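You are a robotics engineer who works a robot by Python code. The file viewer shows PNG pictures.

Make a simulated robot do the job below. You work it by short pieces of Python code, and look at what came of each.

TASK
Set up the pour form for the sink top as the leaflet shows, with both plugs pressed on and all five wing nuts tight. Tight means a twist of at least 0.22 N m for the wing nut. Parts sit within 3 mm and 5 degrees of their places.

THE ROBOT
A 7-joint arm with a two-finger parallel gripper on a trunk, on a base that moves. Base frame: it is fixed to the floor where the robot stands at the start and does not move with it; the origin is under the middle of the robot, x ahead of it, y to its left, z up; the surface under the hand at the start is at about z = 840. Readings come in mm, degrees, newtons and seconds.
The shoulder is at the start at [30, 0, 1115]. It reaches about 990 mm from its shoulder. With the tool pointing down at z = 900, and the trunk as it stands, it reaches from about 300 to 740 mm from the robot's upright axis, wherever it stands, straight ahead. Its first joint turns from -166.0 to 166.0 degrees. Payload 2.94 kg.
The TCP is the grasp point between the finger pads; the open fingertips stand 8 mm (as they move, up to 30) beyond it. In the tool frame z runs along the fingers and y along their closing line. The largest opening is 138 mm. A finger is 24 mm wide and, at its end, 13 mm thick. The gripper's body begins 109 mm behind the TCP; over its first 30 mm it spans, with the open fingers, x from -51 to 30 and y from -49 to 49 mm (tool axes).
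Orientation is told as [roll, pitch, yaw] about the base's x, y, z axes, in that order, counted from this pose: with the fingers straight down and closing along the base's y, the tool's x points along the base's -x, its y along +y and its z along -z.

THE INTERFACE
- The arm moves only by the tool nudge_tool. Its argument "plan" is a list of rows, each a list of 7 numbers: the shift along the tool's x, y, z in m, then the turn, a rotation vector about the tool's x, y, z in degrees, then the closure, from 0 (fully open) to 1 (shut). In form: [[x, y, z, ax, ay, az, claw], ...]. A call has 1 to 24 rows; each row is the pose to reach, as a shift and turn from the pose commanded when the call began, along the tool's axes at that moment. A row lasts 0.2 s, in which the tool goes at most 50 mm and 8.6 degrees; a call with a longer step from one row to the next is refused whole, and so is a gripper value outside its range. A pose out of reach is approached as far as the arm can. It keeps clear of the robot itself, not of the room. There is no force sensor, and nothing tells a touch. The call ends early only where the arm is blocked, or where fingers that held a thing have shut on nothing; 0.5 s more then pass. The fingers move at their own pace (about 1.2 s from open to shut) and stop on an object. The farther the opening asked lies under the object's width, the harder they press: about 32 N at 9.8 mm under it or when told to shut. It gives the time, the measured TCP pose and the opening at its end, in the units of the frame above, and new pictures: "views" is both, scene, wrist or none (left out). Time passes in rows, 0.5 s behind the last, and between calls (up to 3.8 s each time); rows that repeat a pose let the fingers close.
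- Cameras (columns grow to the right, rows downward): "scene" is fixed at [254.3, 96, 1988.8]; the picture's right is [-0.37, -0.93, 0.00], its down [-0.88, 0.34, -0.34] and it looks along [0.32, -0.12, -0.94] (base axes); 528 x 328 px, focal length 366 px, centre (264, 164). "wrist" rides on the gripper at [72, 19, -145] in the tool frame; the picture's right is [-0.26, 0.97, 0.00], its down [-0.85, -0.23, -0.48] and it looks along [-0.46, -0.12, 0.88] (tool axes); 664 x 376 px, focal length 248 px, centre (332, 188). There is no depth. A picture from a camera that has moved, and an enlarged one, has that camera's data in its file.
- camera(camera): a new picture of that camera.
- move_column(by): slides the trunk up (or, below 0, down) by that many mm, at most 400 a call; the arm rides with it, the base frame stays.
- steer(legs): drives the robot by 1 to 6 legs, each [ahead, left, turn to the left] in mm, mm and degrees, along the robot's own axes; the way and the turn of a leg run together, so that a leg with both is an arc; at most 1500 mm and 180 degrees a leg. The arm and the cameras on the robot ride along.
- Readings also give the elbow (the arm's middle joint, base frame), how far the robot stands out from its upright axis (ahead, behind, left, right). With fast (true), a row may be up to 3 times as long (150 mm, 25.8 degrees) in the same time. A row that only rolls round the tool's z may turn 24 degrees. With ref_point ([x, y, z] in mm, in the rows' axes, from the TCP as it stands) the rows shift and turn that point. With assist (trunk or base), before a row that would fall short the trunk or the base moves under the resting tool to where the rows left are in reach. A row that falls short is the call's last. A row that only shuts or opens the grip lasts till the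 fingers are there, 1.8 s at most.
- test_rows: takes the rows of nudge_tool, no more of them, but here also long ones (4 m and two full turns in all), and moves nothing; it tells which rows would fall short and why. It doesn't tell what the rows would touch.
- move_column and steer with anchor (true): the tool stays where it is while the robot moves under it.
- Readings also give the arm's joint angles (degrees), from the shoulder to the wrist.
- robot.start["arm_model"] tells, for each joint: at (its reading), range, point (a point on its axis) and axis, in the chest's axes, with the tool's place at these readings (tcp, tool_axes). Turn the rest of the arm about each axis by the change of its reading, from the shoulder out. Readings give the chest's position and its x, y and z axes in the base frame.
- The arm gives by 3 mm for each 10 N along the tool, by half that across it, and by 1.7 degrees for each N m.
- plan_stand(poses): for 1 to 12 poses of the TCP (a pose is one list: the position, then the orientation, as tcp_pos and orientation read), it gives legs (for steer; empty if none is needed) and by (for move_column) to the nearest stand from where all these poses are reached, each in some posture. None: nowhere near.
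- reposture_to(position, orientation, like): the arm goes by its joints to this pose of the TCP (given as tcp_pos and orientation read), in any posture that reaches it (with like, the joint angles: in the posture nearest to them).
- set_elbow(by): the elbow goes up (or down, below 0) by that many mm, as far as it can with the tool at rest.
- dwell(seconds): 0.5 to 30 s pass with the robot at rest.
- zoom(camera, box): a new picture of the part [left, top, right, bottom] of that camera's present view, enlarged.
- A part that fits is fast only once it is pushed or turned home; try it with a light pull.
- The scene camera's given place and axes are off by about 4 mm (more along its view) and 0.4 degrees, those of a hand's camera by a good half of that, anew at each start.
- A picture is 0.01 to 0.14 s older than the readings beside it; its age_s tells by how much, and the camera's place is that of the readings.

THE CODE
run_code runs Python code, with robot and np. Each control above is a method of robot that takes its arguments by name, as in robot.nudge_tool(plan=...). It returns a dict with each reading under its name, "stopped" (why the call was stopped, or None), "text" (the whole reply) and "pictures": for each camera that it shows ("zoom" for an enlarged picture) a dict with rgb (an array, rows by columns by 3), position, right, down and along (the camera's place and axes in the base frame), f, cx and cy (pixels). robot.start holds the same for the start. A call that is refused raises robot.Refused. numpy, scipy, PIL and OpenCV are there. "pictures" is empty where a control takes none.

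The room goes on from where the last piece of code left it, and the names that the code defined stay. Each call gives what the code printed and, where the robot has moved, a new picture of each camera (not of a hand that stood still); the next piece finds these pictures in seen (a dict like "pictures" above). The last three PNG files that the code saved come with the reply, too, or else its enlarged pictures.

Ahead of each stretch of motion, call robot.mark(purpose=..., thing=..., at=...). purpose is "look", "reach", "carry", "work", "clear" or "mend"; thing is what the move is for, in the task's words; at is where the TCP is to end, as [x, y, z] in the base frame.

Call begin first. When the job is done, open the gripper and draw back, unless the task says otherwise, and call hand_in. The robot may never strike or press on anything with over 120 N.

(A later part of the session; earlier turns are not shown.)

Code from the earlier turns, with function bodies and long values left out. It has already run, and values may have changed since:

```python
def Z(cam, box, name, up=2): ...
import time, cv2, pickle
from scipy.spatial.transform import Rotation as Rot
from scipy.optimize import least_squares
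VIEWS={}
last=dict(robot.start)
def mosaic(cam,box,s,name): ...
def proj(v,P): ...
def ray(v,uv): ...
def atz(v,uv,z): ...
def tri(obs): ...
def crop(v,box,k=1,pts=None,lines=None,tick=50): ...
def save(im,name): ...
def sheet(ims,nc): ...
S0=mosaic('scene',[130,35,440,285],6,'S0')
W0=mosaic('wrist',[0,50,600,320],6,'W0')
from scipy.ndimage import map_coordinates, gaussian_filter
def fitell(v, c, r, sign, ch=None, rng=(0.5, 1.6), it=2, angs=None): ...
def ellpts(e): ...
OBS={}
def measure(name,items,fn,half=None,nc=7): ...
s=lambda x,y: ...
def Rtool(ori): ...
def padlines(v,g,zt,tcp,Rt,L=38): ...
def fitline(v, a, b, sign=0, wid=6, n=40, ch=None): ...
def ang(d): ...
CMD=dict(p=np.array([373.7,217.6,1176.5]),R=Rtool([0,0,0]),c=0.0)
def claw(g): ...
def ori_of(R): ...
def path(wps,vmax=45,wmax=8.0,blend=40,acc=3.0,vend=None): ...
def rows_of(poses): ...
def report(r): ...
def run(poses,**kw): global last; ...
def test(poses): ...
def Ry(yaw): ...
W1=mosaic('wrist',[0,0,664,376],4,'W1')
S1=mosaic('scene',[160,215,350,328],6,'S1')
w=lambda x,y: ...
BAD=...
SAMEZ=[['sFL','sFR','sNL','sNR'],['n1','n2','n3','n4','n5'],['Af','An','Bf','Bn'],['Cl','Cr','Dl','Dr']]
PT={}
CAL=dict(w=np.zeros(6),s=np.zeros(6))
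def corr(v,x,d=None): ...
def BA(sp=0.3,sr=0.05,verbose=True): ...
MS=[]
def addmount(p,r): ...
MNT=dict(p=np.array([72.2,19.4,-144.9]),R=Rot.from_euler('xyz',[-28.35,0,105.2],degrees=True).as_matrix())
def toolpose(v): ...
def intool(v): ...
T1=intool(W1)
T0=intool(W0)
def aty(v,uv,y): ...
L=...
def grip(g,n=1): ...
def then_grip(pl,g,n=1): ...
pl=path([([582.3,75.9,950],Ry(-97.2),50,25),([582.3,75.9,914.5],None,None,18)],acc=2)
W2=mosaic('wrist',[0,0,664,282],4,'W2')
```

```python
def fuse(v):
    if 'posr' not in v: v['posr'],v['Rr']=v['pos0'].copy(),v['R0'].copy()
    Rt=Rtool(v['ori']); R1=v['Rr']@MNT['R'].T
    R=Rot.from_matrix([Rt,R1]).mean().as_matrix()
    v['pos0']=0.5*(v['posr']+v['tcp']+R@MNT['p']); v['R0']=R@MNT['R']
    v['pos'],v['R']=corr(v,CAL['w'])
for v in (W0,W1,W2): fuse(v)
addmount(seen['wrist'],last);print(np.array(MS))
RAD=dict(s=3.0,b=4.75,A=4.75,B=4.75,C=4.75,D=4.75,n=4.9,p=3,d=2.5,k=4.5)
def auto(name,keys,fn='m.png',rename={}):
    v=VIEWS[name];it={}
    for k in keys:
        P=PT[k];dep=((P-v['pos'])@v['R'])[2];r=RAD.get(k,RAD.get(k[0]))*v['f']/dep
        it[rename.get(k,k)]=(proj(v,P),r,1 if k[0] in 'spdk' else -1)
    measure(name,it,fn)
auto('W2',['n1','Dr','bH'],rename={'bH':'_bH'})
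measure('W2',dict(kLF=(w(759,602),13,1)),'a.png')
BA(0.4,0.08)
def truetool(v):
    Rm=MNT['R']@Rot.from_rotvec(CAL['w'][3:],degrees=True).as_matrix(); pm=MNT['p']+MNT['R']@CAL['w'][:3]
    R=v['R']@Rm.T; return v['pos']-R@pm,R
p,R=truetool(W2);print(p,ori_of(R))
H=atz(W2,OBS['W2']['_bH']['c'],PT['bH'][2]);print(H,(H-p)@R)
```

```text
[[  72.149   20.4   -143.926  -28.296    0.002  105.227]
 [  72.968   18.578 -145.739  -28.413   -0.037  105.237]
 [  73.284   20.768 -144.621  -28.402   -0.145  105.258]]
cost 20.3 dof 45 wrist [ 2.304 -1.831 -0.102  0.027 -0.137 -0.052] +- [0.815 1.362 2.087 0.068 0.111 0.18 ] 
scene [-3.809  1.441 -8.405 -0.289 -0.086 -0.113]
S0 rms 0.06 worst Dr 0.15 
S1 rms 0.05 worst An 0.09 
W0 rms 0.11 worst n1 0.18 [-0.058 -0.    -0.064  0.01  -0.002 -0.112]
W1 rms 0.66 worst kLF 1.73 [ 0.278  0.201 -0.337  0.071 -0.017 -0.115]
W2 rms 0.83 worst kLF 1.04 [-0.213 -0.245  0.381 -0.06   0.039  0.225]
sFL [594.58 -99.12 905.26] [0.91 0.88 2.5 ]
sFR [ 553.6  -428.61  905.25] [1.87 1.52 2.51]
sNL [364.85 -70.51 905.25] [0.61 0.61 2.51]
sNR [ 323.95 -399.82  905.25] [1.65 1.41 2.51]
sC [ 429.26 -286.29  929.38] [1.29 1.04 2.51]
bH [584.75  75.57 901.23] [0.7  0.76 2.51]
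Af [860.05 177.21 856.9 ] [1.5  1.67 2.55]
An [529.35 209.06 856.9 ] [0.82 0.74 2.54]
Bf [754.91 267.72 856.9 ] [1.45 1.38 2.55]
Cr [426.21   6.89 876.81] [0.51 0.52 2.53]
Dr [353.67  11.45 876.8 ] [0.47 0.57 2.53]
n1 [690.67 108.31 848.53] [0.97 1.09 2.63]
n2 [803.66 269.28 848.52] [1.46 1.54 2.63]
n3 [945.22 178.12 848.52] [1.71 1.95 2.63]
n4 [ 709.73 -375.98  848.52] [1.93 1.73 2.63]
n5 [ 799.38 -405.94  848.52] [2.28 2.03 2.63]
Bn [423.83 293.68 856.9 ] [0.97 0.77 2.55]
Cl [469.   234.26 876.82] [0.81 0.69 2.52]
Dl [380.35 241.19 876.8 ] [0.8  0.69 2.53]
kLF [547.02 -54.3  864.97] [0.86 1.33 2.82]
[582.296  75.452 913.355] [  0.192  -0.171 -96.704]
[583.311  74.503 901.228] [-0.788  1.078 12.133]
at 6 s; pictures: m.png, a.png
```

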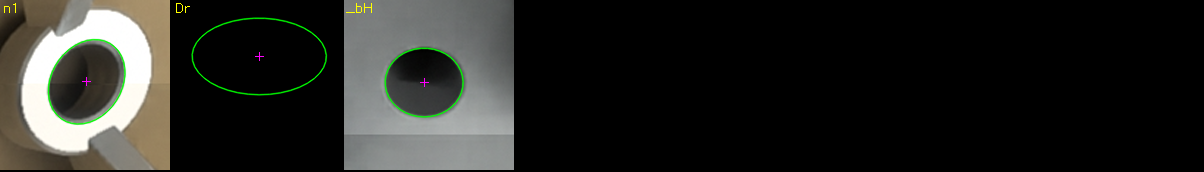

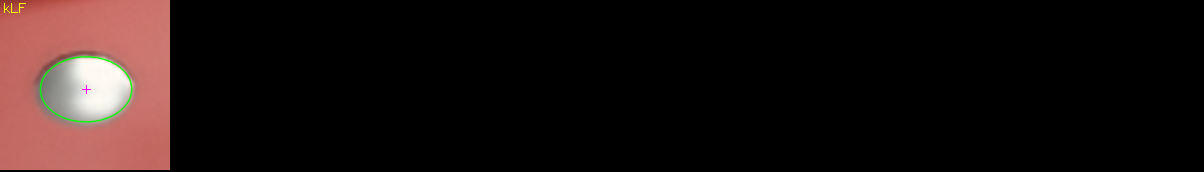

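```python
del OBS['W2']['Dr']; BAD|={('W2','kLF'),('W1','kLF')}
W2=mosaic('wrist',[0,0,664,376],4,'W2');fuse(W2)
auto('W2',['Cr','Dr'])
BA(0.4,0.08,False)
def rect(v,P,ex,ey,hx,hy,res):
    gx=np.arange(-hx,hx+1)*res;gy=np.arange(-hy,hy+1)*res
    Q=P+gx[None,:,None]*ex+gy[:,None,None]*ey; uv=(proj(v,Q)-0.5).astype(np.float32)
    uv[((Q-v['pos'])@v['R'])[...,2]<20]=-10
    return cv2.remap(v['rgb'],uv[...,0],uv[...,1],cv2.INTER_LINEAR)
def ztab(): return PT['Cr'][2]-2*(PT['Cr'][2]-PT['An'][2])
print(ztab())
EX=np.array([0,-1.,0]);EY=np.array([-1.,0,0]);C0=np.array([630,-150,ztab()])
top=rect(S0,C0,EX,EY,1100,800,0.5)
g=top.astype(float).mean(2);dog=gaussian_filter(g,2.5)-gaussian_filter(g,7)
hsv=cv2.cvtColor(top,cv2.COLOR_RGB2HSV)
tab=((hsv[...,0]>8)&(hsv[...,0]<30)&(hsv[...,1]>35)&(hsv[...,2]>60)).astype(np.uint8)
tab=cv2.morphologyEx(tab,cv2.MORPH_CLOSE,np.ones((13,13),np.uint8));tab=cv2.erode(tab,np.ones((45,45),np.uint8))
from scipy.ndimage import maximum_filter
a=np.abs(dog);pk=np.argwhere((a==maximum_filter(a,35))&(a>4.5)&(tab>0))
PATCH={}
nT=np.array([np.cos(np.radians(-7.1)),np.sin(np.radians(-7.1)),0]);lT=np.array([-nT[1],nT[0],0])
im=top.copy()
for i,(y,x) in enumerate(pk):
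    P=C0+EX*(x-1100)*.5+EY*(y-800)*.5
    if not(320<P@nT<925 and P@lT<400): continue
    PATCH['t%d'%i]=dict(ref='S0',uv=proj(S0,P),P=P,ex=EX,ey=EY,h=8);cv2.circle(im,(int(x),int(y)),18,(0,255,0),2)
print(len(PATCH));save(cv2.resize(im,None,fx=.6,fy=.6,interpolation=cv2.INTER_AREA),'a.png')
s=lambda x,y:(780+x/0.7,210+y/0.7)
l1=tri([(S0,s(357,490)),(W1,w(980,119))]);l2=tri([(S0,s(321,354)),(W1,w(1430,37))]);l3=tri([(S0,s(601,434)),(W1,w(1003,477))]);l4=tri([(S0,s(453,325.5)),(W1,w(1340,386))])
print(l1,l2,l3,l4)
```

```text
cost 32.2 dof 46 wrist [ 1.765 -1.829 -0.066  0.05  -0.211 -0.067] +- [0.816 1.362 2.087 0.068 0.111 0.18 ] 
scene [-3.502  0.622 -7.037 -0.359 -0.107 -0.211]
W2 rms 3.21 worst Cr 4.77 [ 0.168 -0.091  0.274 -0.031  0.12  -0.005]
837.4145672400639
43
(array([730.551,  92.027, 848.838]), array([0.765, 0.765])) (array([798.284,  82.753, 959.192]), array([0.012, 0.012])) (array([ 705.091, -107.769,  849.831]), array([0.461, 0.461])) (array([784.055, -16.826, 961.223]), array([0.13, 0.13]))
at 6 s; pictures: m.png, a.png
```

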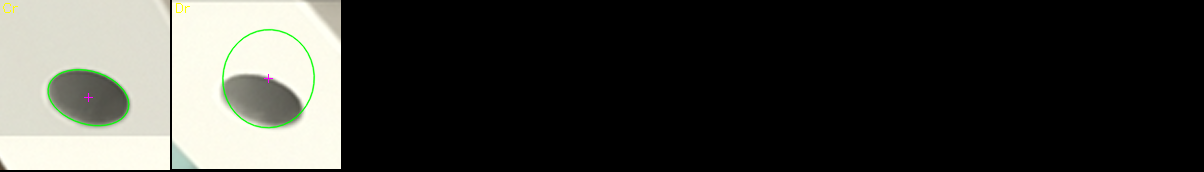

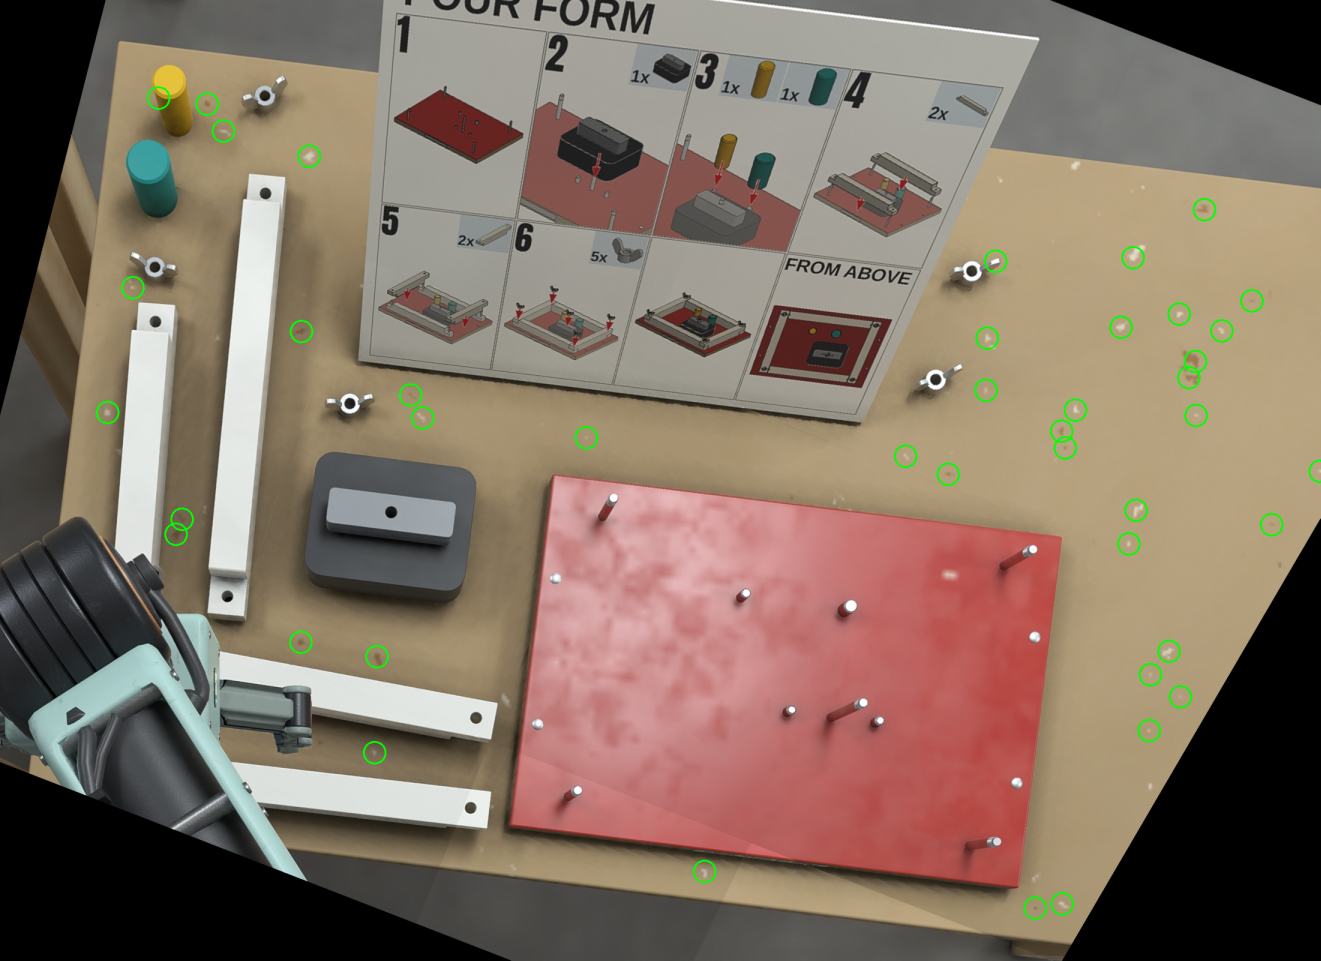

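```python
for k in list(PATCH):
    P=PATCH[k]['P']
    if min(np.linalg.norm(P[:2]-q) for q in [atz(S0,s(80,340),838)[:2],atz(S0,s(902,211),838)[:2]])<20: del PATCH[k]
LP=np.array([l1[0],l2[0],l3[0],l4[0]]); co=np.linalg.lstsq(np.c_[np.ones(4),LP[:,1]/100,(LP[:,2]-900)/100],LP[:,0],rcond=None)[0]
CAL['l']=co;CAL['zt']=ztab()
def onleaf(v,uv,co):
    n=np.array([1,-co[1]/100,-co[2]/100]);d0=co[0]-9*co[2]; d=ray(v,uv); return v['pos']+d*((d0-v['pos']@n)/(d@n))[...,None]
lex=np.array([-co[1]/100,-1,0]);lex/=np.linalg.norm(lex);ln=np.array([1,-co[1]/100,-co[2]/100]);ln/=np.linalg.norm(ln);ley=np.cross(ln,lex)
m=np.zeros(S0['rgb'].shape[:2],np.uint8);cv2.fillPoly(m,[np.array([s(372,472),s(290,185),s(830,70),s(830,368)]).astype(np.int32)],255)
cs=cv2.goodFeaturesToTrack(cv2.cvtColor(S0['rgb'],cv2.COLOR_RGB2GRAY),60,0.02,42,mask=m,blockSize=9)[:,0]
for i,c in enumerate(cs): PATCH['l%d'%i]=dict(ref='S0',uv=c.astype(float)+.5,ex=lex,ey=ley,h=10)
def patchP(k,v=None,zt=None,co=None):
    v=v or S0; p=PATCH[k]
    return atz(v,p['uv'],CAL['zt'] if zt is None else zt) if k[0]=='t' else onleaf(v,p['uv'],CAL['l'] if co is None else co)
POBS={}
def track(name,srch=4,thr=0.85):
    v=VIEWS[name];POBS[name]={};res=0.25
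    for k,p in PATCH.items():
        P=patchP(k);h=int(p['h']/res);sr=int(srch/res);mg=12
        if ((P-v['pos'])@v['R'])[2]<30: continue
        u=proj(v,P)
        if not(10<u[0]<v['rgb'].shape[1]-10 and 10<u[1]<v['rgb'].shape[0]-10): continue
        A=rect(S0,P,p['ex'],p['ey'],h+mg,h+mg,res).astype(np.float32);B=rect(v,P,p['ex'],p['ey'],h+sr+mg,h+sr+mg,res).astype(np.float32)
        if (B.sum(2)==0).mean()>0.05: continue
        def f(I):
            g=np.log(I[...,1:].mean(2)+15); return (gaussian_filter(g,2.0)-gaussian_filter(g,9))[mg:-mg,mg:-mg]
        c=cv2.matchTemplate(f(B),f(A),cv2.TM_CCOEFF_NORMED);y,x=np.unravel_index(c.argmax(),c.shape)
        if c[y,x]<thr or min(x,y)<1 or max(x,y)>2*sr-1: continue
        dx=x-sr+0.5*(c[y,x-1]-c[y,x+1])/(c[y,x-1]-2*c[y,x]+c[y,x+1]);dy=y-sr+0.5*(c[y-1,x]-c[y+1,x])/(c[y-1,x]-2*c[y,x]+c[y+1,x])
        POBS[name][k]=proj(v,P+res*(dx*p['ex']+dy*p['ey']))
    print(name,'patches: table',sum(k[0]=='t' for k in POBS[name]),'leaflet',sum(k[0]=='l' for k in POBS[name]))
def circ(v,P,r,sign,srch=3,ch=None,ex=EX,ey=EY,band=0.7,angs=None,fixr=False):
    res=max(r/40,0.06);h=int((r+srch+2)/res); I=rect(v,P,ex,ey,h,h,res); ch=np.array(ch or ((0,.5,.5) if sign>0 else (1/3,)*3))
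    pxmm=((P-v['pos'])@v['R'])[2]/v['f']
    g=gaussian_filter(I.astype(np.float32)@ch.astype(np.float32),max(0.7*pxmm/res,0.8))
    a=np.linspace(0,2*np.pi,72,endpoint=False) if angs is None else np.radians(angs); ca,sa=np.cos(a),np.sin(a)
    gy,gx=np.gradient(gaussian_filter(g,0.2/res)); o=np.arange(-srch,srch+.01,0.15)/res; OX,OY=np.meshgrid(o,o)
    X=h+OX[...,None]+r/res*ca;Y=h+OY[...,None]+r/res*sa
    sc=-sign*(map_coordinates(gx,[Y,X],order=1)*ca+map_coordinates(gy,[Y,X],order=1)*sa); sc=(np.sign(sc)*np.sqrt(np.abs(sc))).mean(-1)
    j=np.unravel_index(sc.argmax(),sc.shape);c=np.array([h+OX[j],h+OY[j]]);rr=r/res
    for it in range(2):
        rs=rr+np.linspace(-band,band,57)/res
        pr=map_coordinates(g,[c[1]+rs[None]*sa[:,None],c[0]+rs[None]*ca[:,None]],order=3,mode='nearest');d=-sign*np.gradient(pr,axis=1);e=rs[d.argmax(1)]
        A=np.c_[ca,sa,np.ones(len(a))*(0 if fixr else 1)];keep=(d.argmax(1)>0)&(d.argmax(1)<56)
        for _ in range(5):
            so=np.linalg.lstsq(A[keep],(e-rr)[keep],rcond=None)[0];rs_=e-rr-A@so;keep=np.abs(rs_)<max(0.3*pxmm/res,2.5*np.median(np.abs(rs_)))
        c=c+so[:2];rr+=so[2]
    Q=P+res*((c[0]-h)*ex+(c[1]-h)*ey)
    k=170/I.shape[0];im=cv2.resize(I,(170,170),interpolation=cv2.INTER_CUBIC);cc=((c+.5)*k-.5)*16
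    cv2.circle(im,(int(cc[0]),int(cc[1])),int(rr*k*16),(0,255,0),1,cv2.LINE_AA,4)
    return dict(c=proj(v,Q),P=Q,r=rr*res,rms=rs_[keep].std()*res,frac=keep.mean(),im=im,pxmm=pxmm)
RAD=dict(s=3.0,b=4.7,A=4.8,B=4.8,C=4.8,D=4.8,n=5.0,pY=2.7,pT=4.2,d=2.5)
def auto(name,keys,fn='m.png',rename={},srch=3):
    v=VIEWS[name];ims=[]
    for k in keys:
        e=circ(v,PT[k],RAD.get(k,RAD.get(k[0])),1 if k[0] in 'spd' else -1,srch=srch,band=0.6)
        im=e.pop('im');ok=e['rms']<max(0.35*e['pxmm'],0.08) and e['frac']>0.6
        cv2.putText(im,'%s %.2f %.2f'%(k,e['r'],e['rms']),(2,12),0,0.45,(255,255,0) if ok else (255,0,0),1);ims.append(im)
        if ok: OBS.setdefault(name,{})[rename.get(k,k)]=e
        else: OBS.setdefault(name,{}).pop(k,None)
    if fn: save(sheet(ims,8),fn)
    return ims
for n in ('W0','W1','W2'): track(n)
ims=auto('S0',['sFL','sFR','sNL','sNR','sC','bH','Af','An','Bf','Cr','Dr','n1','n2','n3','n4','n5'],None)+auto('S1',['Bn','Cl','Dl'],None)+auto('W0',['sFR','sNL','sC','bH','An','Bn','Cr','Cl','Dr','Dl','n1','n2'],None)+auto('W1',['Dl','Cl','An','Dr','bH','n1','sFL'],None)+auto('W2',['Cr','Dr','n1','bH'],None,rename={'bH':'_bH'})
save(sheet(ims,8),'m.png')
```

```text
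W0 patches: table 31 leaflet 15
W1 patches: table 4 leaflet 20
W2 patches: table 5 leaflet 9
at 6 s; pictures: m.png
```

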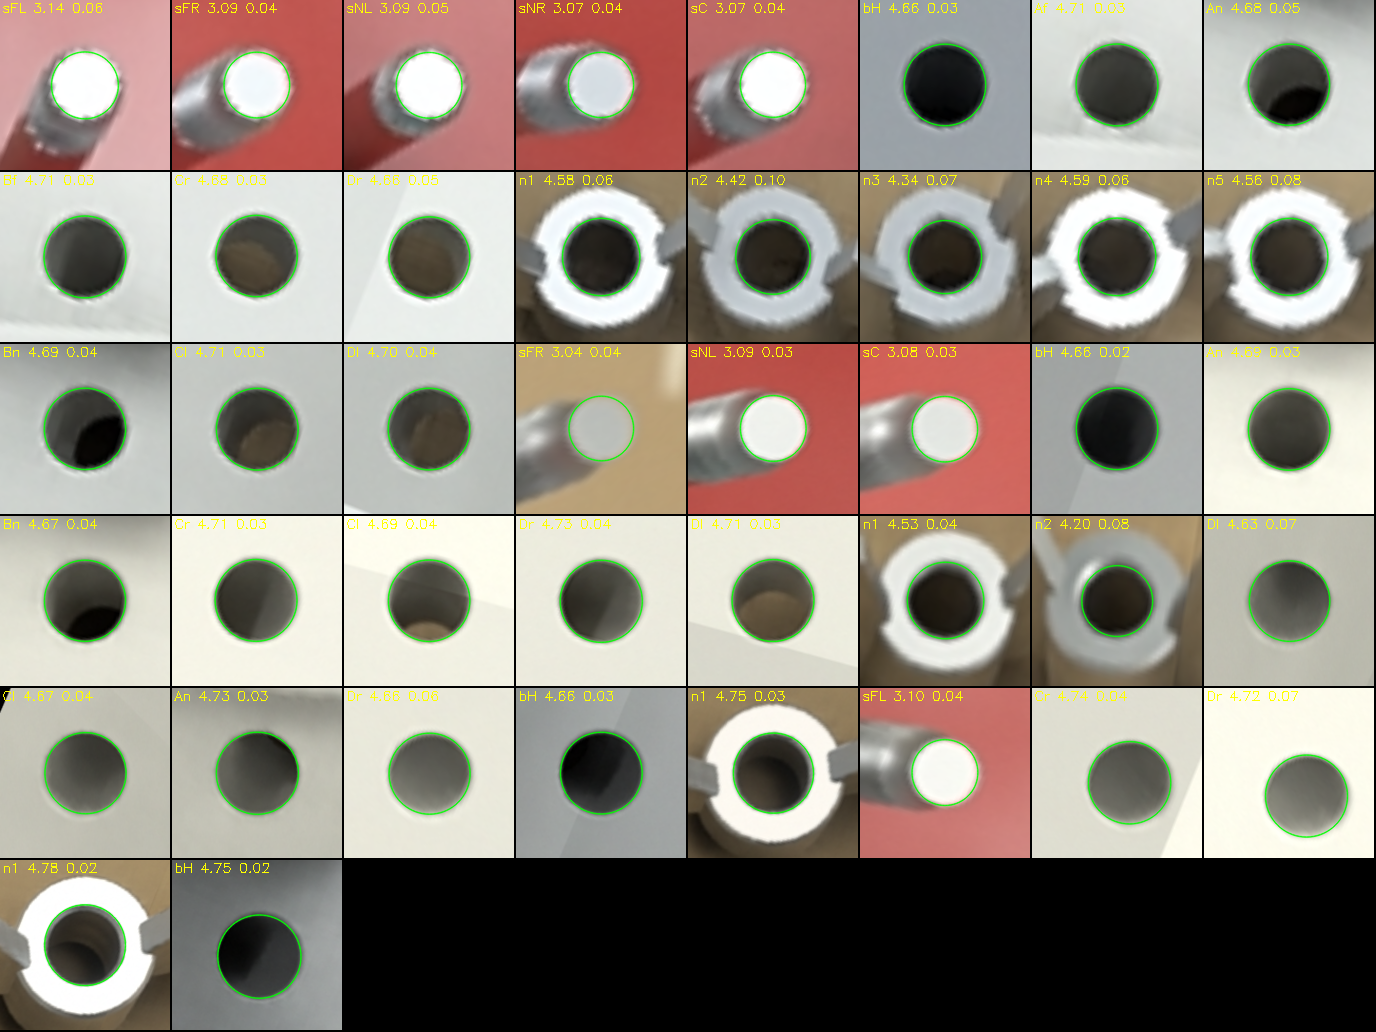

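```python
BAD|={('W0','n2'),('W0','kLN')}
EXTRA=[]   # callables (P dict, cams, x)-> residual list
def rob(e): return np.sign(e)*np.sqrt(4*np.log1p(e*e/4))
def BA(sp=0.4,sr=0.08,verbose=True):
    ob=[(n,k,e['c']) for n in OBS for k,e in OBS[n].items() if (n,k) not in BAD and not k.startswith('_')]
    cnt={}
    for n,k,c in ob: cnt.setdefault(k,set()).add(n if VIEWS[n]['cam']=='wrist' else 'S')
    ingrp={k for g in SAMEZ for k in g}
    names=[k for k in cnt if len(cnt[k])>=2 or k in ingrp]; ob=[o for o in ob if o[1] in names]
    allv=sorted({n for n,_,_ in ob}|{n for n in POBS if POBS[n]}); wv=[n for n in allv if VIEWS[n]['cam']=='wrist']
    P0=[]
    for k in names:
        o=[(VIEWS[n],c) for n,kk,c in ob if kk==k]
        P0.append(PT[k] if k in PT else tri(o)[0])
    x0=np.r_[CAL['w'],CAL['s'],CAL['zt'],CAL['l'],np.ravel([VIEWS[n].get('d',np.zeros(6)) for n in wv]),np.ravel(P0)]; o0=16+6*len(wv)
    byv={n:([names.index(k) for nn,k,c in ob if nn==n],np.array([c for nn,k,c in ob if nn==n]).reshape(-1,2)) for n in allv}
    pk=list(PATCH);puv=np.array([PATCH[k]['uv'] for k in pk]);ist=np.array([k[0]=='t' for k in pk])
    pb={n:([pk.index(k) for k in POBS.get(n,{})],np.array(list(POBS.get(n,{}).values())).reshape(-1,2)) for n in allv}
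    cache={}
    def cam(n,x):
        key=(n,x[:6].tobytes()+x[16+6*wv.index(n):22+6*wv.index(n)].tobytes()) if n in wv else (n,x[6:12].tobytes())
        if key not in cache:
            v=VIEWS[n];p,R=corr(v,x[:6],x[16+6*wv.index(n):22+6*wv.index(n)]) if n in wv else corr(v,x[6:12])
            cache[key]=dict(pos=p,R=R,f=v['f'],cx=v['cx'],cy=v['cy'])
        return cache[key]
    def res(x,det=False,soft=1):
        P=x[o0:].reshape(-1,3);C={n:cam(n,x) for n in allv};out=[];dd={}
        PP=np.where(ist[:,None],atz(C['S0'],puv,x[12]),onleaf(C['S0'],puv,x[13:16]))
        for n in allv:
            i,c=byv[n]; e=proj(C[n],P[i])-c; j,c2=pb[n]; e2=proj(C[n],PP[j])-c2
            s1=np.hypot(0.2,0.04*C[n]['f']/((P[i]-C[n]['pos'])@C[n]['R'][:,2]));s2=np.hypot(0.3,0.1*C[n]['f']/((PP[j]-C[n]['pos'])@C[n]['R'][:,2]))
            dd[n]=(e,e2); out+=[rob((e/s1[:,None]).ravel()/soft)*soft,rob((e2/s2[:,None]).ravel()/soft)*soft]
        if det: return dd
        out+=[x[:3]/2.5,x[3:6]/0.25,x[6:9]/np.array([4,4,7]),x[9:12]/0.4,(x[16:o0].reshape(-1,6)/np.array([sp]*3+[sr]*3)).ravel()]
        for g in SAMEZ:
            z=np.array([P[names.index(k),2] for k in g if k in names]); 
            if len(z)>1: out.append((z-z.mean())/0.1)
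        for fn in EXTRA: out.append(np.atleast_1d(fn(dict(zip(names,P)),C,x)))
        return np.concatenate(out)
    x0=least_squares(res,x0,x_scale='jac',kwargs=dict(soft=8),max_nfev=4).x
    so=least_squares(res,x0,x_scale='jac',max_nfev=25,ftol=1e-5); x=so.x; sd=np.sqrt(np.diag(np.linalg.pinv(so.jac.T@so.jac)))
    CAL.update(w=x[:6].copy(),s=x[6:12].copy(),zt=x[12],l=x[13:16].copy())
    for n,v in VIEWS.items():
        if n in wv: v['d']=x[16+6*wv.index(n):22+6*wv.index(n)].copy()
        v['pos'],v['R']=corr(v,CAL['w' if v['cam']=='wrist' else 's'],v.get('d'))
    for i,k in enumerate(names): PT[k]=x[o0+3*i:o0+3*i+3].copy()
    print('cost',round(so.cost,1),'dof',len(so.fun)-len(x),'wrist',x[:6],'+-',sd[:6],'\nscene',x[6:12],'table',round(x[12],2))
    dd=res(x,True)
    for n in allv:
        e,e2=[np.linalg.norm(q,axis=1) for q in dd[n]]
        if verbose or n==list(POBS)[-1]: print(n,('worst %s %.2f'%(names[byv[n][0][e.argmax()]],e.max())) if len(e) else '','patch med %.2f'%np.median(e2) if len(e2) else '',VIEWS[n].get('d',''))
    if verbose>1:
        for i,k in enumerate(names): print(k,PT[k].round(2),sd[o0+3*i:o0+3*i+3].round(2))
BA(verbose=0)
for n in ('W0','W1','W2'): track(n)
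BA(verbose=2)
D=lambda a,b:np.linalg.norm(PT[a]-PT[b])
print(D('sFL','sFR'),D('sNL','sNR'),D('Af','An'),D('Bf','Bn'),D('sFL','sNL'),D('sFR','sNR'),D('Cl','Cr'),D('Dl','Dr'))
p,R=truetool(W2);print(p,ori_of(R))
H=atz(W2,OBS['W2']['_bH']['c'],PT['bH'][2]);print(H,(H-p)@R)
```

```text
cost 21.2 dof 208 wrist [ 1.337 -1.173  0.178  0.096 -0.179 -0.016] +- [0.723 1.292 2.067 0.049 0.104 0.177] 
scene [-4.155 -0.25  -5.611 -0.4   -0.064 -0.23 ] table 838.53
W2 worst n1 0.05 patch med 0.31 [-0.113 -0.312  0.055  0.015 -0.032 -0.081]
W0 patches: table 30 leaflet 15
W1 patches: table 4 leaflet 20
W2 patches: table 5 leaflet 8
cost 17.2 dof 204 wrist [ 1.306 -1.14   0.198  0.095 -0.182 -0.018] +- [0.724 1.292 2.067 0.049 0.104 0.177] 
scene [-4.192 -0.362 -5.52  -0.407 -0.061 -0.232] table 838.57
S0 worst An 0.12  
S1 worst An 0.15  
W0 worst An 0.18 patch med 0.11 [-0.049  0.002 -0.119 -0.018  0.034  0.041]
W1 worst Dl 0.10 patch med 0.17 [ 0.151  0.264  0.054 -0.029  0.028  0.033]
W2 worst n1 0.05 patch med 0.25 [-0.115 -0.306  0.047  0.009 -0.029 -0.081]
sFL [593.66 -98.62 906.77] [0.75 0.78 2.45]
sFR [ 553.52 -426.97  906.77] [1.75 1.19 2.45]
sNL [364.88 -70.65 906.8 ] [0.56 0.47 2.45]
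sNR [ 324.72 -398.96  906.78] [1.63 1.07 2.45]
sC [ 429.45 -285.49  930.89] [1.23 0.8  2.44]
bH [583.52  75.35 902.63] [0.52 0.68 2.45]
Af [857.2  177.01 858.45] [1.15 1.6  2.48]
An [528.06 208.19 858.45] [0.71 0.62 2.48]
Bf [752.46 266.97 858.45] [1.13 1.31 2.48]
Cr [425.78   6.6  878.43] [0.4  0.36 2.47]
Dr [353.53  10.94 878.44] [0.4  0.42 2.47]
n1 [689.04 108.12 849.62] [0.74 1.02 2.49]
n2 [801.15 268.63 849.62] [1.21 1.46 2.5 ]
n3 [942.12 178.09 849.62] [1.32 1.89 2.5 ]
n4 [ 708.93 -374.4   849.62] [1.69 1.43 2.5 ]
n5 [ 798.21 -404.05  849.62] [1.87 1.71 2.5 ]
Bn [422.86 292.3  858.45] [0.92 0.61 2.48]
Cl [467.97 233.15 878.43] [0.74 0.55 2.47]
Dl [379.69 239.92 878.42] [0.75 0.54 2.47]
330.7937129399438 330.7532862405724 330.61538792048435 330.5697912948021 230.48319919252128 230.5066065780029 230.45087310230457 230.46420012903636
[582.19   75.725 912.9  ] [  0.251  -0.093 -97.01 ]
[582.256  75.497 902.629] [-0.202  0.048 10.272]
at 6 s; pictures: none, as the robot has not moved
```

```python
def look(name,box=[0,0,664,376],s=4,keys=(),ba=True,srch=4):
    v=mosaic('wrist',box,s,name);fuse(v)
    addmount(dict(position=v['posr'],right=v['Rr'][:,0],down=v['Rr'][:,1],along=v['Rr'][:,2]),last)
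    v['cmd']=(CMD['p'].copy(),CMD['R'].copy())
    track(name,srch=srch)
    if keys: auto(name,keys)
    if ba: BA(verbose=0)
    p,R=truetool(v);print('tool',p,ori_of(R),'minus cmd',p-CMD['p'],Rot.from_matrix(R@CMD['R'].T).as_rotvec(degrees=True))
    return v
robot.mark(purpose='carry',thing='basin block',at=[429.4,-285.4,931])
pl=path([([582.3,75.9,945],None,None,25),([545,-15,1030],None,None),([429.4,-285.2,1030],Ry(-97.0),None),([429.4,-285.2,1014],None,None,20)],acc=2.5)
test(pl);r=run(pl)
```

```text
14 rows; every row is in reach
t 9.1 tcp [429.1, -284.6, 1014.2] [0.2, 0.0, -96.8] err [-0.3  0.6  0.2] [-0.024 -0.199  0.2  ] grip 28.0 q [15.5, 24.7, -25.9, 97.6, 12.2, 60.4, 51.6]
at 9 s; pictures: scene, wrist
```

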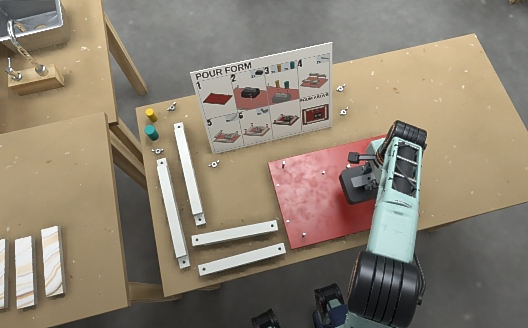

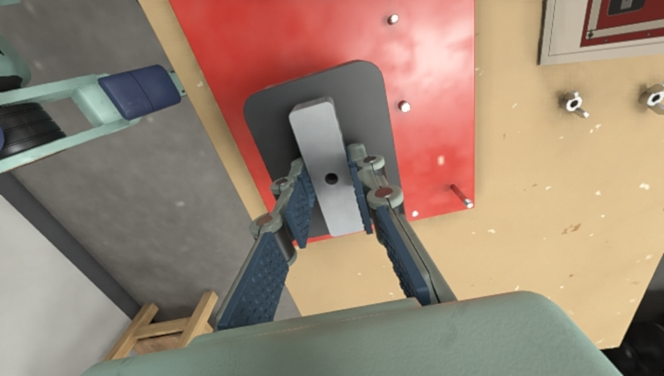

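```python
for k,z in dict(pY=872,pT=872,dL=868,dR=868).items():
    P,e=tri([(S0,OBS['S0'][k]['c']),(W0,OBS['W0'][k]['c'])]);print(k,P,e);PT[k]=P
auto('S0',['pY','pT','dL','dR'],'a.png',srch=1.5)
W3=look('W3',keys=['sFR','n4','pY','pT'])
BA(verbose=2)
def inhand(v,pt,r,sign=-1,fn='h.png',**kw):
    p,R=truetool(v);e=circ(v,p+R@np.array(pt,float),r,sign,ex=R[:,1],ey=-R[:,0],**kw)
    if fn: save(e['im'],fn)
    print('in hand',(e['P']-p)@R,'world',e['P'],'r %.2f rms %.3f'%(e['r'],e['rms']));return e
p,R=truetool(W2);H=(atz(W2,OBS['W2']['_bH']['c'],PT['bH'][2])-p)@R;print(H)
e=inhand(W3,H,4.75)
p,R=truetool(W3);print('bottom of hole',e['P']+64*R[:,2],'stud',PT['sC'])
print(D('sFL','sFR'),D('sFL','sNL'),ang(PT['sFR']-PT['sFL']))
for sg in (1,-1):
    a,b=proj(W3,p+np.array([[42,sg*14,H[2]],[-42,sg*14,H[2]]])@R.T);L,e_,k=fitline(W3,a,b,wid=5);P=atz(W3,L,e['P'][2]);print((P-p)@R,ang(P[1]-P[0]),e_,k)
```

```text
pY [ 527.789 -212.039  872.093] [0.148 0.148]
pT [ 517.543 -296.726  872.288] [0.238 0.238]
dL [ 434.091 -250.447  867.542] [0.075 0.075]
dR [ 425.079 -320.592  868.899] [0.158 0.158]
W3 patches: table 16 leaflet 1
cost 21.3 dof 244 wrist [ 2.007  0.145  0.633  0.083 -0.353  0.288] +- [0.409 1.171 2.054 0.043 0.054 0.073] 
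scene [-5.079 -0.234 -3.596 -0.42   0.043  0.107] table 839.54
W3 worst sFR 0.05 patch med 0.08 [ 0.095 -0.302  0.196 -0.048  0.026 -0.014]
tool [ 429.531 -284.977 1013.839] [  0.167  -0.057 -96.913] minus cmd [ 0.131  0.223 -0.161] [-0.077 -0.159  0.087]
cost 21.3 dof 244 wrist [ 2.007  0.145  0.632  0.083 -0.353  0.288] +- [0.409 1.171 2.054 0.043 0.054 0.073] 
scene [-5.079 -0.234 -3.597 -0.42   0.043  0.107] table 839.54
S0 worst An 0.13  
S1 worst An 0.15  
W0 worst An 0.17 patch med 0.12 [-0.04   0.02  -0.516 -0.001  0.05   0.036]
W1 worst Dl 0.08 patch med 0.17 [ 0.057  0.357  0.07  -0.01   0.024  0.025]
W2 worst n1 0.07 patch med 0.27 [-0.129 -0.123  0.238  0.024 -0.032 -0.089]
W3 worst sFR 0.05 patch med 0.08 [ 0.095 -0.302  0.196 -0.048  0.026 -0.014]
sFL [592.29 -99.19 907.54] [0.47 0.48 2.37]
sFR [ 550.17 -426.41  907.54] [0.68 0.69 2.37]
sNL [364.26 -69.9  907.57] [0.35 0.35 2.37]
sNR [ 322.17 -397.08  907.55] [0.62 0.6  2.37]
sC [ 427.33 -284.57  931.61] [0.51 0.52 2.37]
pY [ 525.43 -211.55  874.39] [0.51 0.5  2.42]
pT [ 514.48 -295.75  874.88] [0.69 0.82 3.06]
bH [583.27  74.4  903.43] [0.45 0.45 2.37]
Af [856.88 174.13 859.37] [0.77 0.76 2.38]
An [528.76 207.26 859.37] [0.47 0.46 2.38]
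Bf [752.97 264.51 859.37] [0.7  0.68 2.38]
Cr [425.48   6.8  879.3 ] [0.36 0.35 2.37]
Dr [353.44  11.58 879.31] [0.34 0.33 2.37]
n1 [688.71 106.44 850.56] [0.56 0.55 2.38]
n2 [801.55 265.88 850.56] [0.75 0.73 2.39]
n3 [941.59 174.68 850.56] [0.87 0.85 2.39]
n4 [ 705.51 -374.95  850.56] [0.76 0.76 2.39]
n5 [ 794.36 -405.03  850.56] [0.86 0.88 2.39]
Bn [424.35 291.82 859.37] [0.5  0.47 2.38]
Cl [468.97 232.54 879.3 ] [0.46 0.44 2.37]
Dl [380.95 239.83 879.31] [0.44 0.42 2.37]
[-1.397 -0.043  9.647]
in hand [-1.438 -0.021  9.647] world [ 429.364 -286.415 1004.193] r 4.71 rms 0.046
bottom of hole [ 429.542 -286.501  940.194] stud [ 427.326 -284.568  931.612]
329.91405881734215 229.9076027566453 -97.33426511793094
[[ 41.999  14.073   9.645]
 [-42.109  13.02    9.726]] -97.63002415722899 0.6156500314334962 0.825
[[ 42.02  -13.908   9.563]
 [-41.983 -13.885   9.648]] -96.89681009598714 0.13998694547518728 0.7
at 9 s; pictures: a.png, m.png, h.png
```

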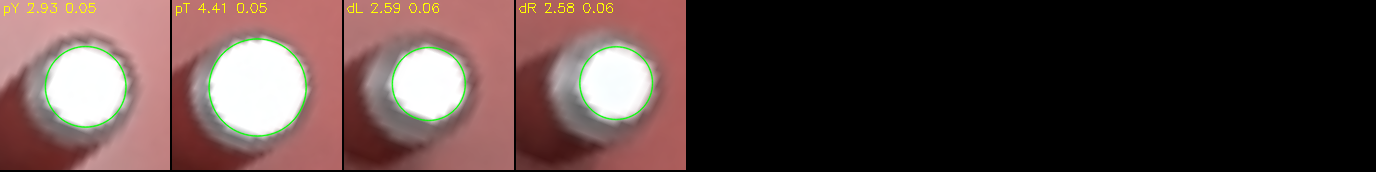

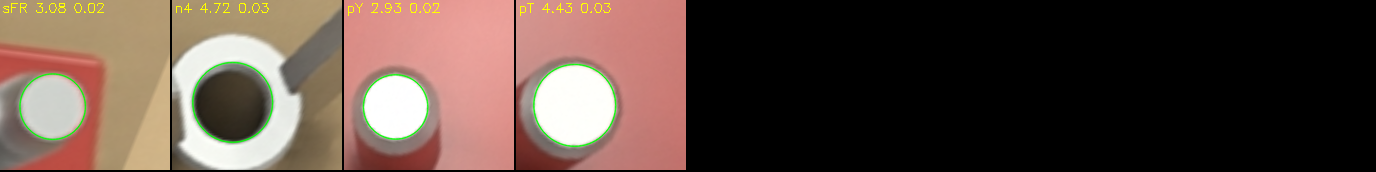

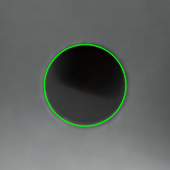

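```python
def aim(v,pt_tool,P_target,R_target):
    """command that brings the tool point pt_tool to P_target with true orientation R_target, given the offset seen in view v"""
    p,R=truetool(v);cp,cR=v['cmd']
    return np.array(P_target)-R_target@np.array(pt_tool)-(p-cp),(cR@R.T)@R_target
Hb=H.copy()
pc,Rc=aim(W3,Hb,[*PT['sC'][:2],1002],Ry(-97.33));print(pc,ori_of(Rc))
pl=path([(pc,Rc,None,2.0),(pc+[0,0,-3],None,None,3),(pc+[0,0,-15],None,None,6)],acc=1)
r=run(pl)
v=look('W4',keys=['sFR','pY','pT'],box=[250,0,664,282]);e=inhand(v,Hb,4.75)
```

```text
[ 427.416 -283.412 1011.808] [ -0.167   0.056 -97.417]
t 10.7 tcp [427.7, -284.0, 996.9] [-0.5, 0.0, -97.5] err [ 0.284 -0.588  0.092] [-0.013  0.337 -0.083] grip 28.0 q [15.6, 26.0, -25.6, 98.9, 12.8, 58.4, 51.7]  
W4 patches: table 16 leaflet 1
cost 24.5 dof 284 wrist [ 2.025  0.087  0.662  0.099 -0.351  0.283] +- [0.386 1.158 2.053 0.039 0.048 0.063] 
scene [-5.24  -0.367 -3.866 -0.424  0.053  0.102] table 839.54
W4 worst pT 0.05 patch med 0.09 [ 0.028  0.164 -0.504  0.07  -0.036  0.012]
tool [ 427.554 -283.343  996.148] [ -0.407   0.109 -97.424] minus cmd [ 0.137  0.069 -0.66 ] [ 0.083  0.231 -0.007]
in hand [-1.293  0.026  9.647] world [ 427.346 -284.602  986.498] r 4.68 rms 0.047
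at 11 s; pictures: scene, wrist, m.png, h.png
```

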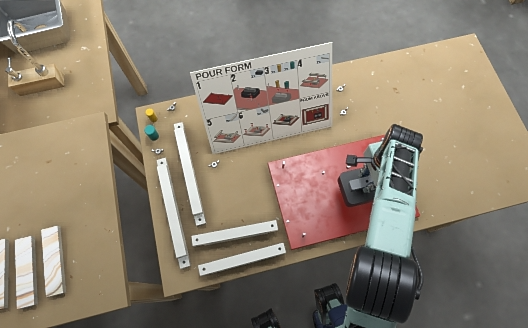

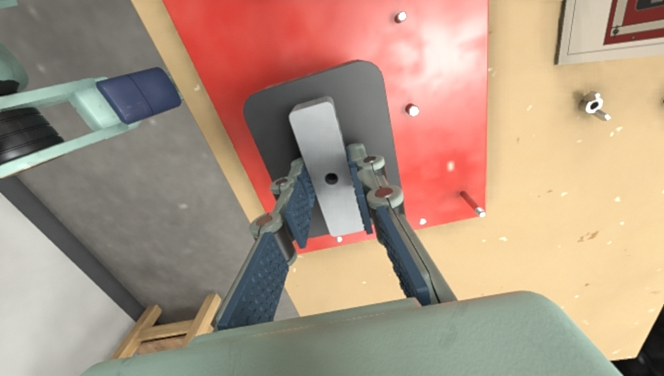

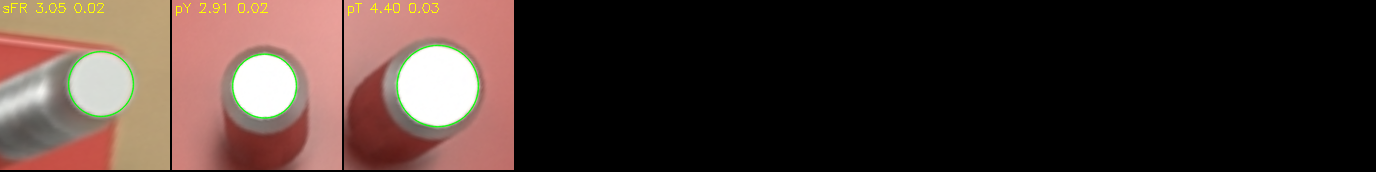

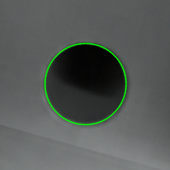

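```python
pl=path([([427.45,-283.3,945],Ry(-97.35),None,18),([427.45,-283.3,930.0],None,None,6)],acc=1.5)
r=run(pl)
v=look('W5',keys=['sFR','pY','pT'],box=[250,0,664,282]);e=inhand(v,Hb,4.75)
save(crop(v,[1100,500,1600,900],2),'a.png')
```

```text
t 12.2 tcp [427.1, -282.5, 931.3] [0.1, 0.0, -97.4] err [-0.35  0.8   1.3 ] [-0.013 -0.099 -0.05 ] grip 28.0 q [17.1, 30.9, -23.7, 103.1, 15.9, 49.1, 49.1]  
W5 patches: table 10 leaflet 0
cost 29.0 dof 310 wrist [ 2.169  0.011  0.681  0.095 -0.346  0.289] +- [0.375 1.155 2.052 0.037 0.044 0.059] 
scene [-5.263 -0.301 -4.216 -0.418  0.054  0.11 ] table 839.17
W5 worst sFR 0.12 patch med 0.08 [ 0.197  0.225  0.665 -0.031 -0.012  0.018]
tool [ 426.769 -282.761  931.996] [  0.173  -0.073 -97.303] minus cmd [-0.681  0.539  1.996] [-0.094 -0.163  0.047]
in hand [-1.305  0.349  9.647] world [ 426.977 -284.116  922.351] r 4.93 rms 0.079
at 12 s; pictures: scene, wrist, m.png, h.png, a.png
```

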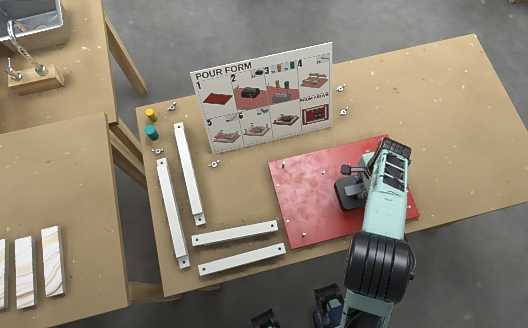

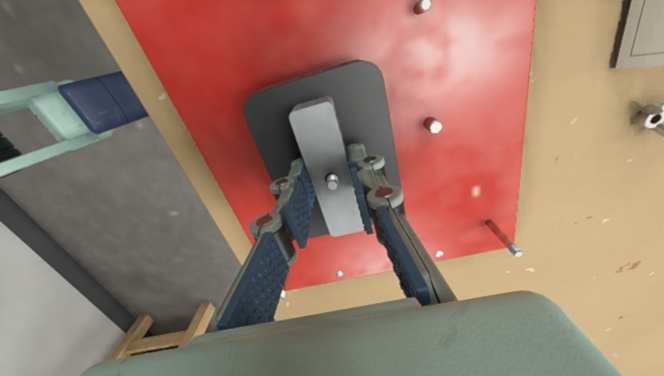

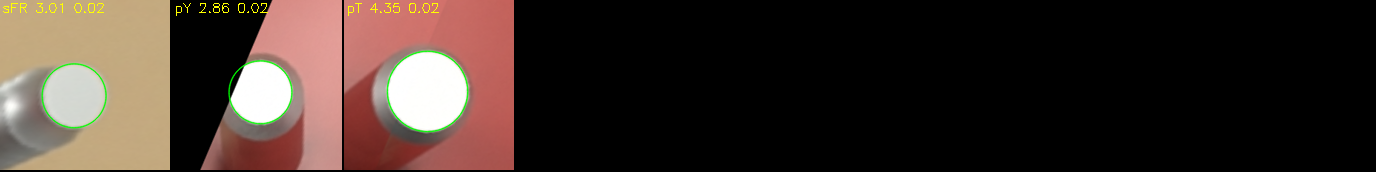

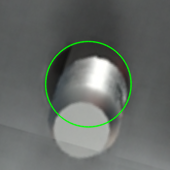

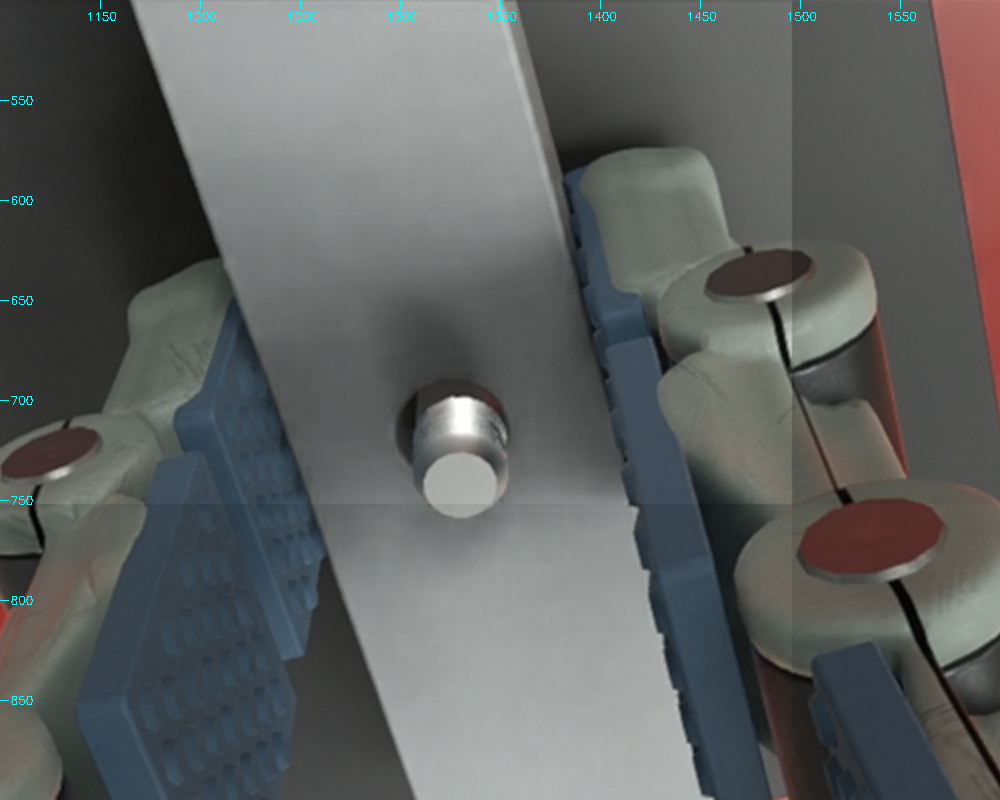

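```python
auto('W5',['sC'],None);del OBS['W5']['pY'];BA(verbose=0)
save(sheet([crop(W1,[0,850,750,1504],0.9,tick=100),crop(W2,[0,850,750,1504],0.9,tick=100)],2),'a.png')
S2=mosaic('scene',[130,90,440,328],6,'S2');S2['pos'],S2['R']=corr(S2,CAL['s'])
save(crop(S2,[1300,1500,2500,1968],1,tick=100),'b.png')
save(sheet([crop(S2,[840,590,1120,960],2.4),crop(W0,[2130,1500,2530,1920],2)],2),'c.png')
```

```text
cost 28.7 dof 310 wrist [ 2.143  0.014  0.701  0.096 -0.348  0.288] +- [0.374 1.155 2.052 0.036 0.044 0.058] 
scene [-5.202 -0.475 -4.148 -0.429  0.051  0.109] table 839.17
W5 worst sFR 0.15 patch med 0.09 [ 0.199  0.173  0.585 -0.032 -0.019  0.021]
at 12 s; pictures: a.png, b.png, c.png
```

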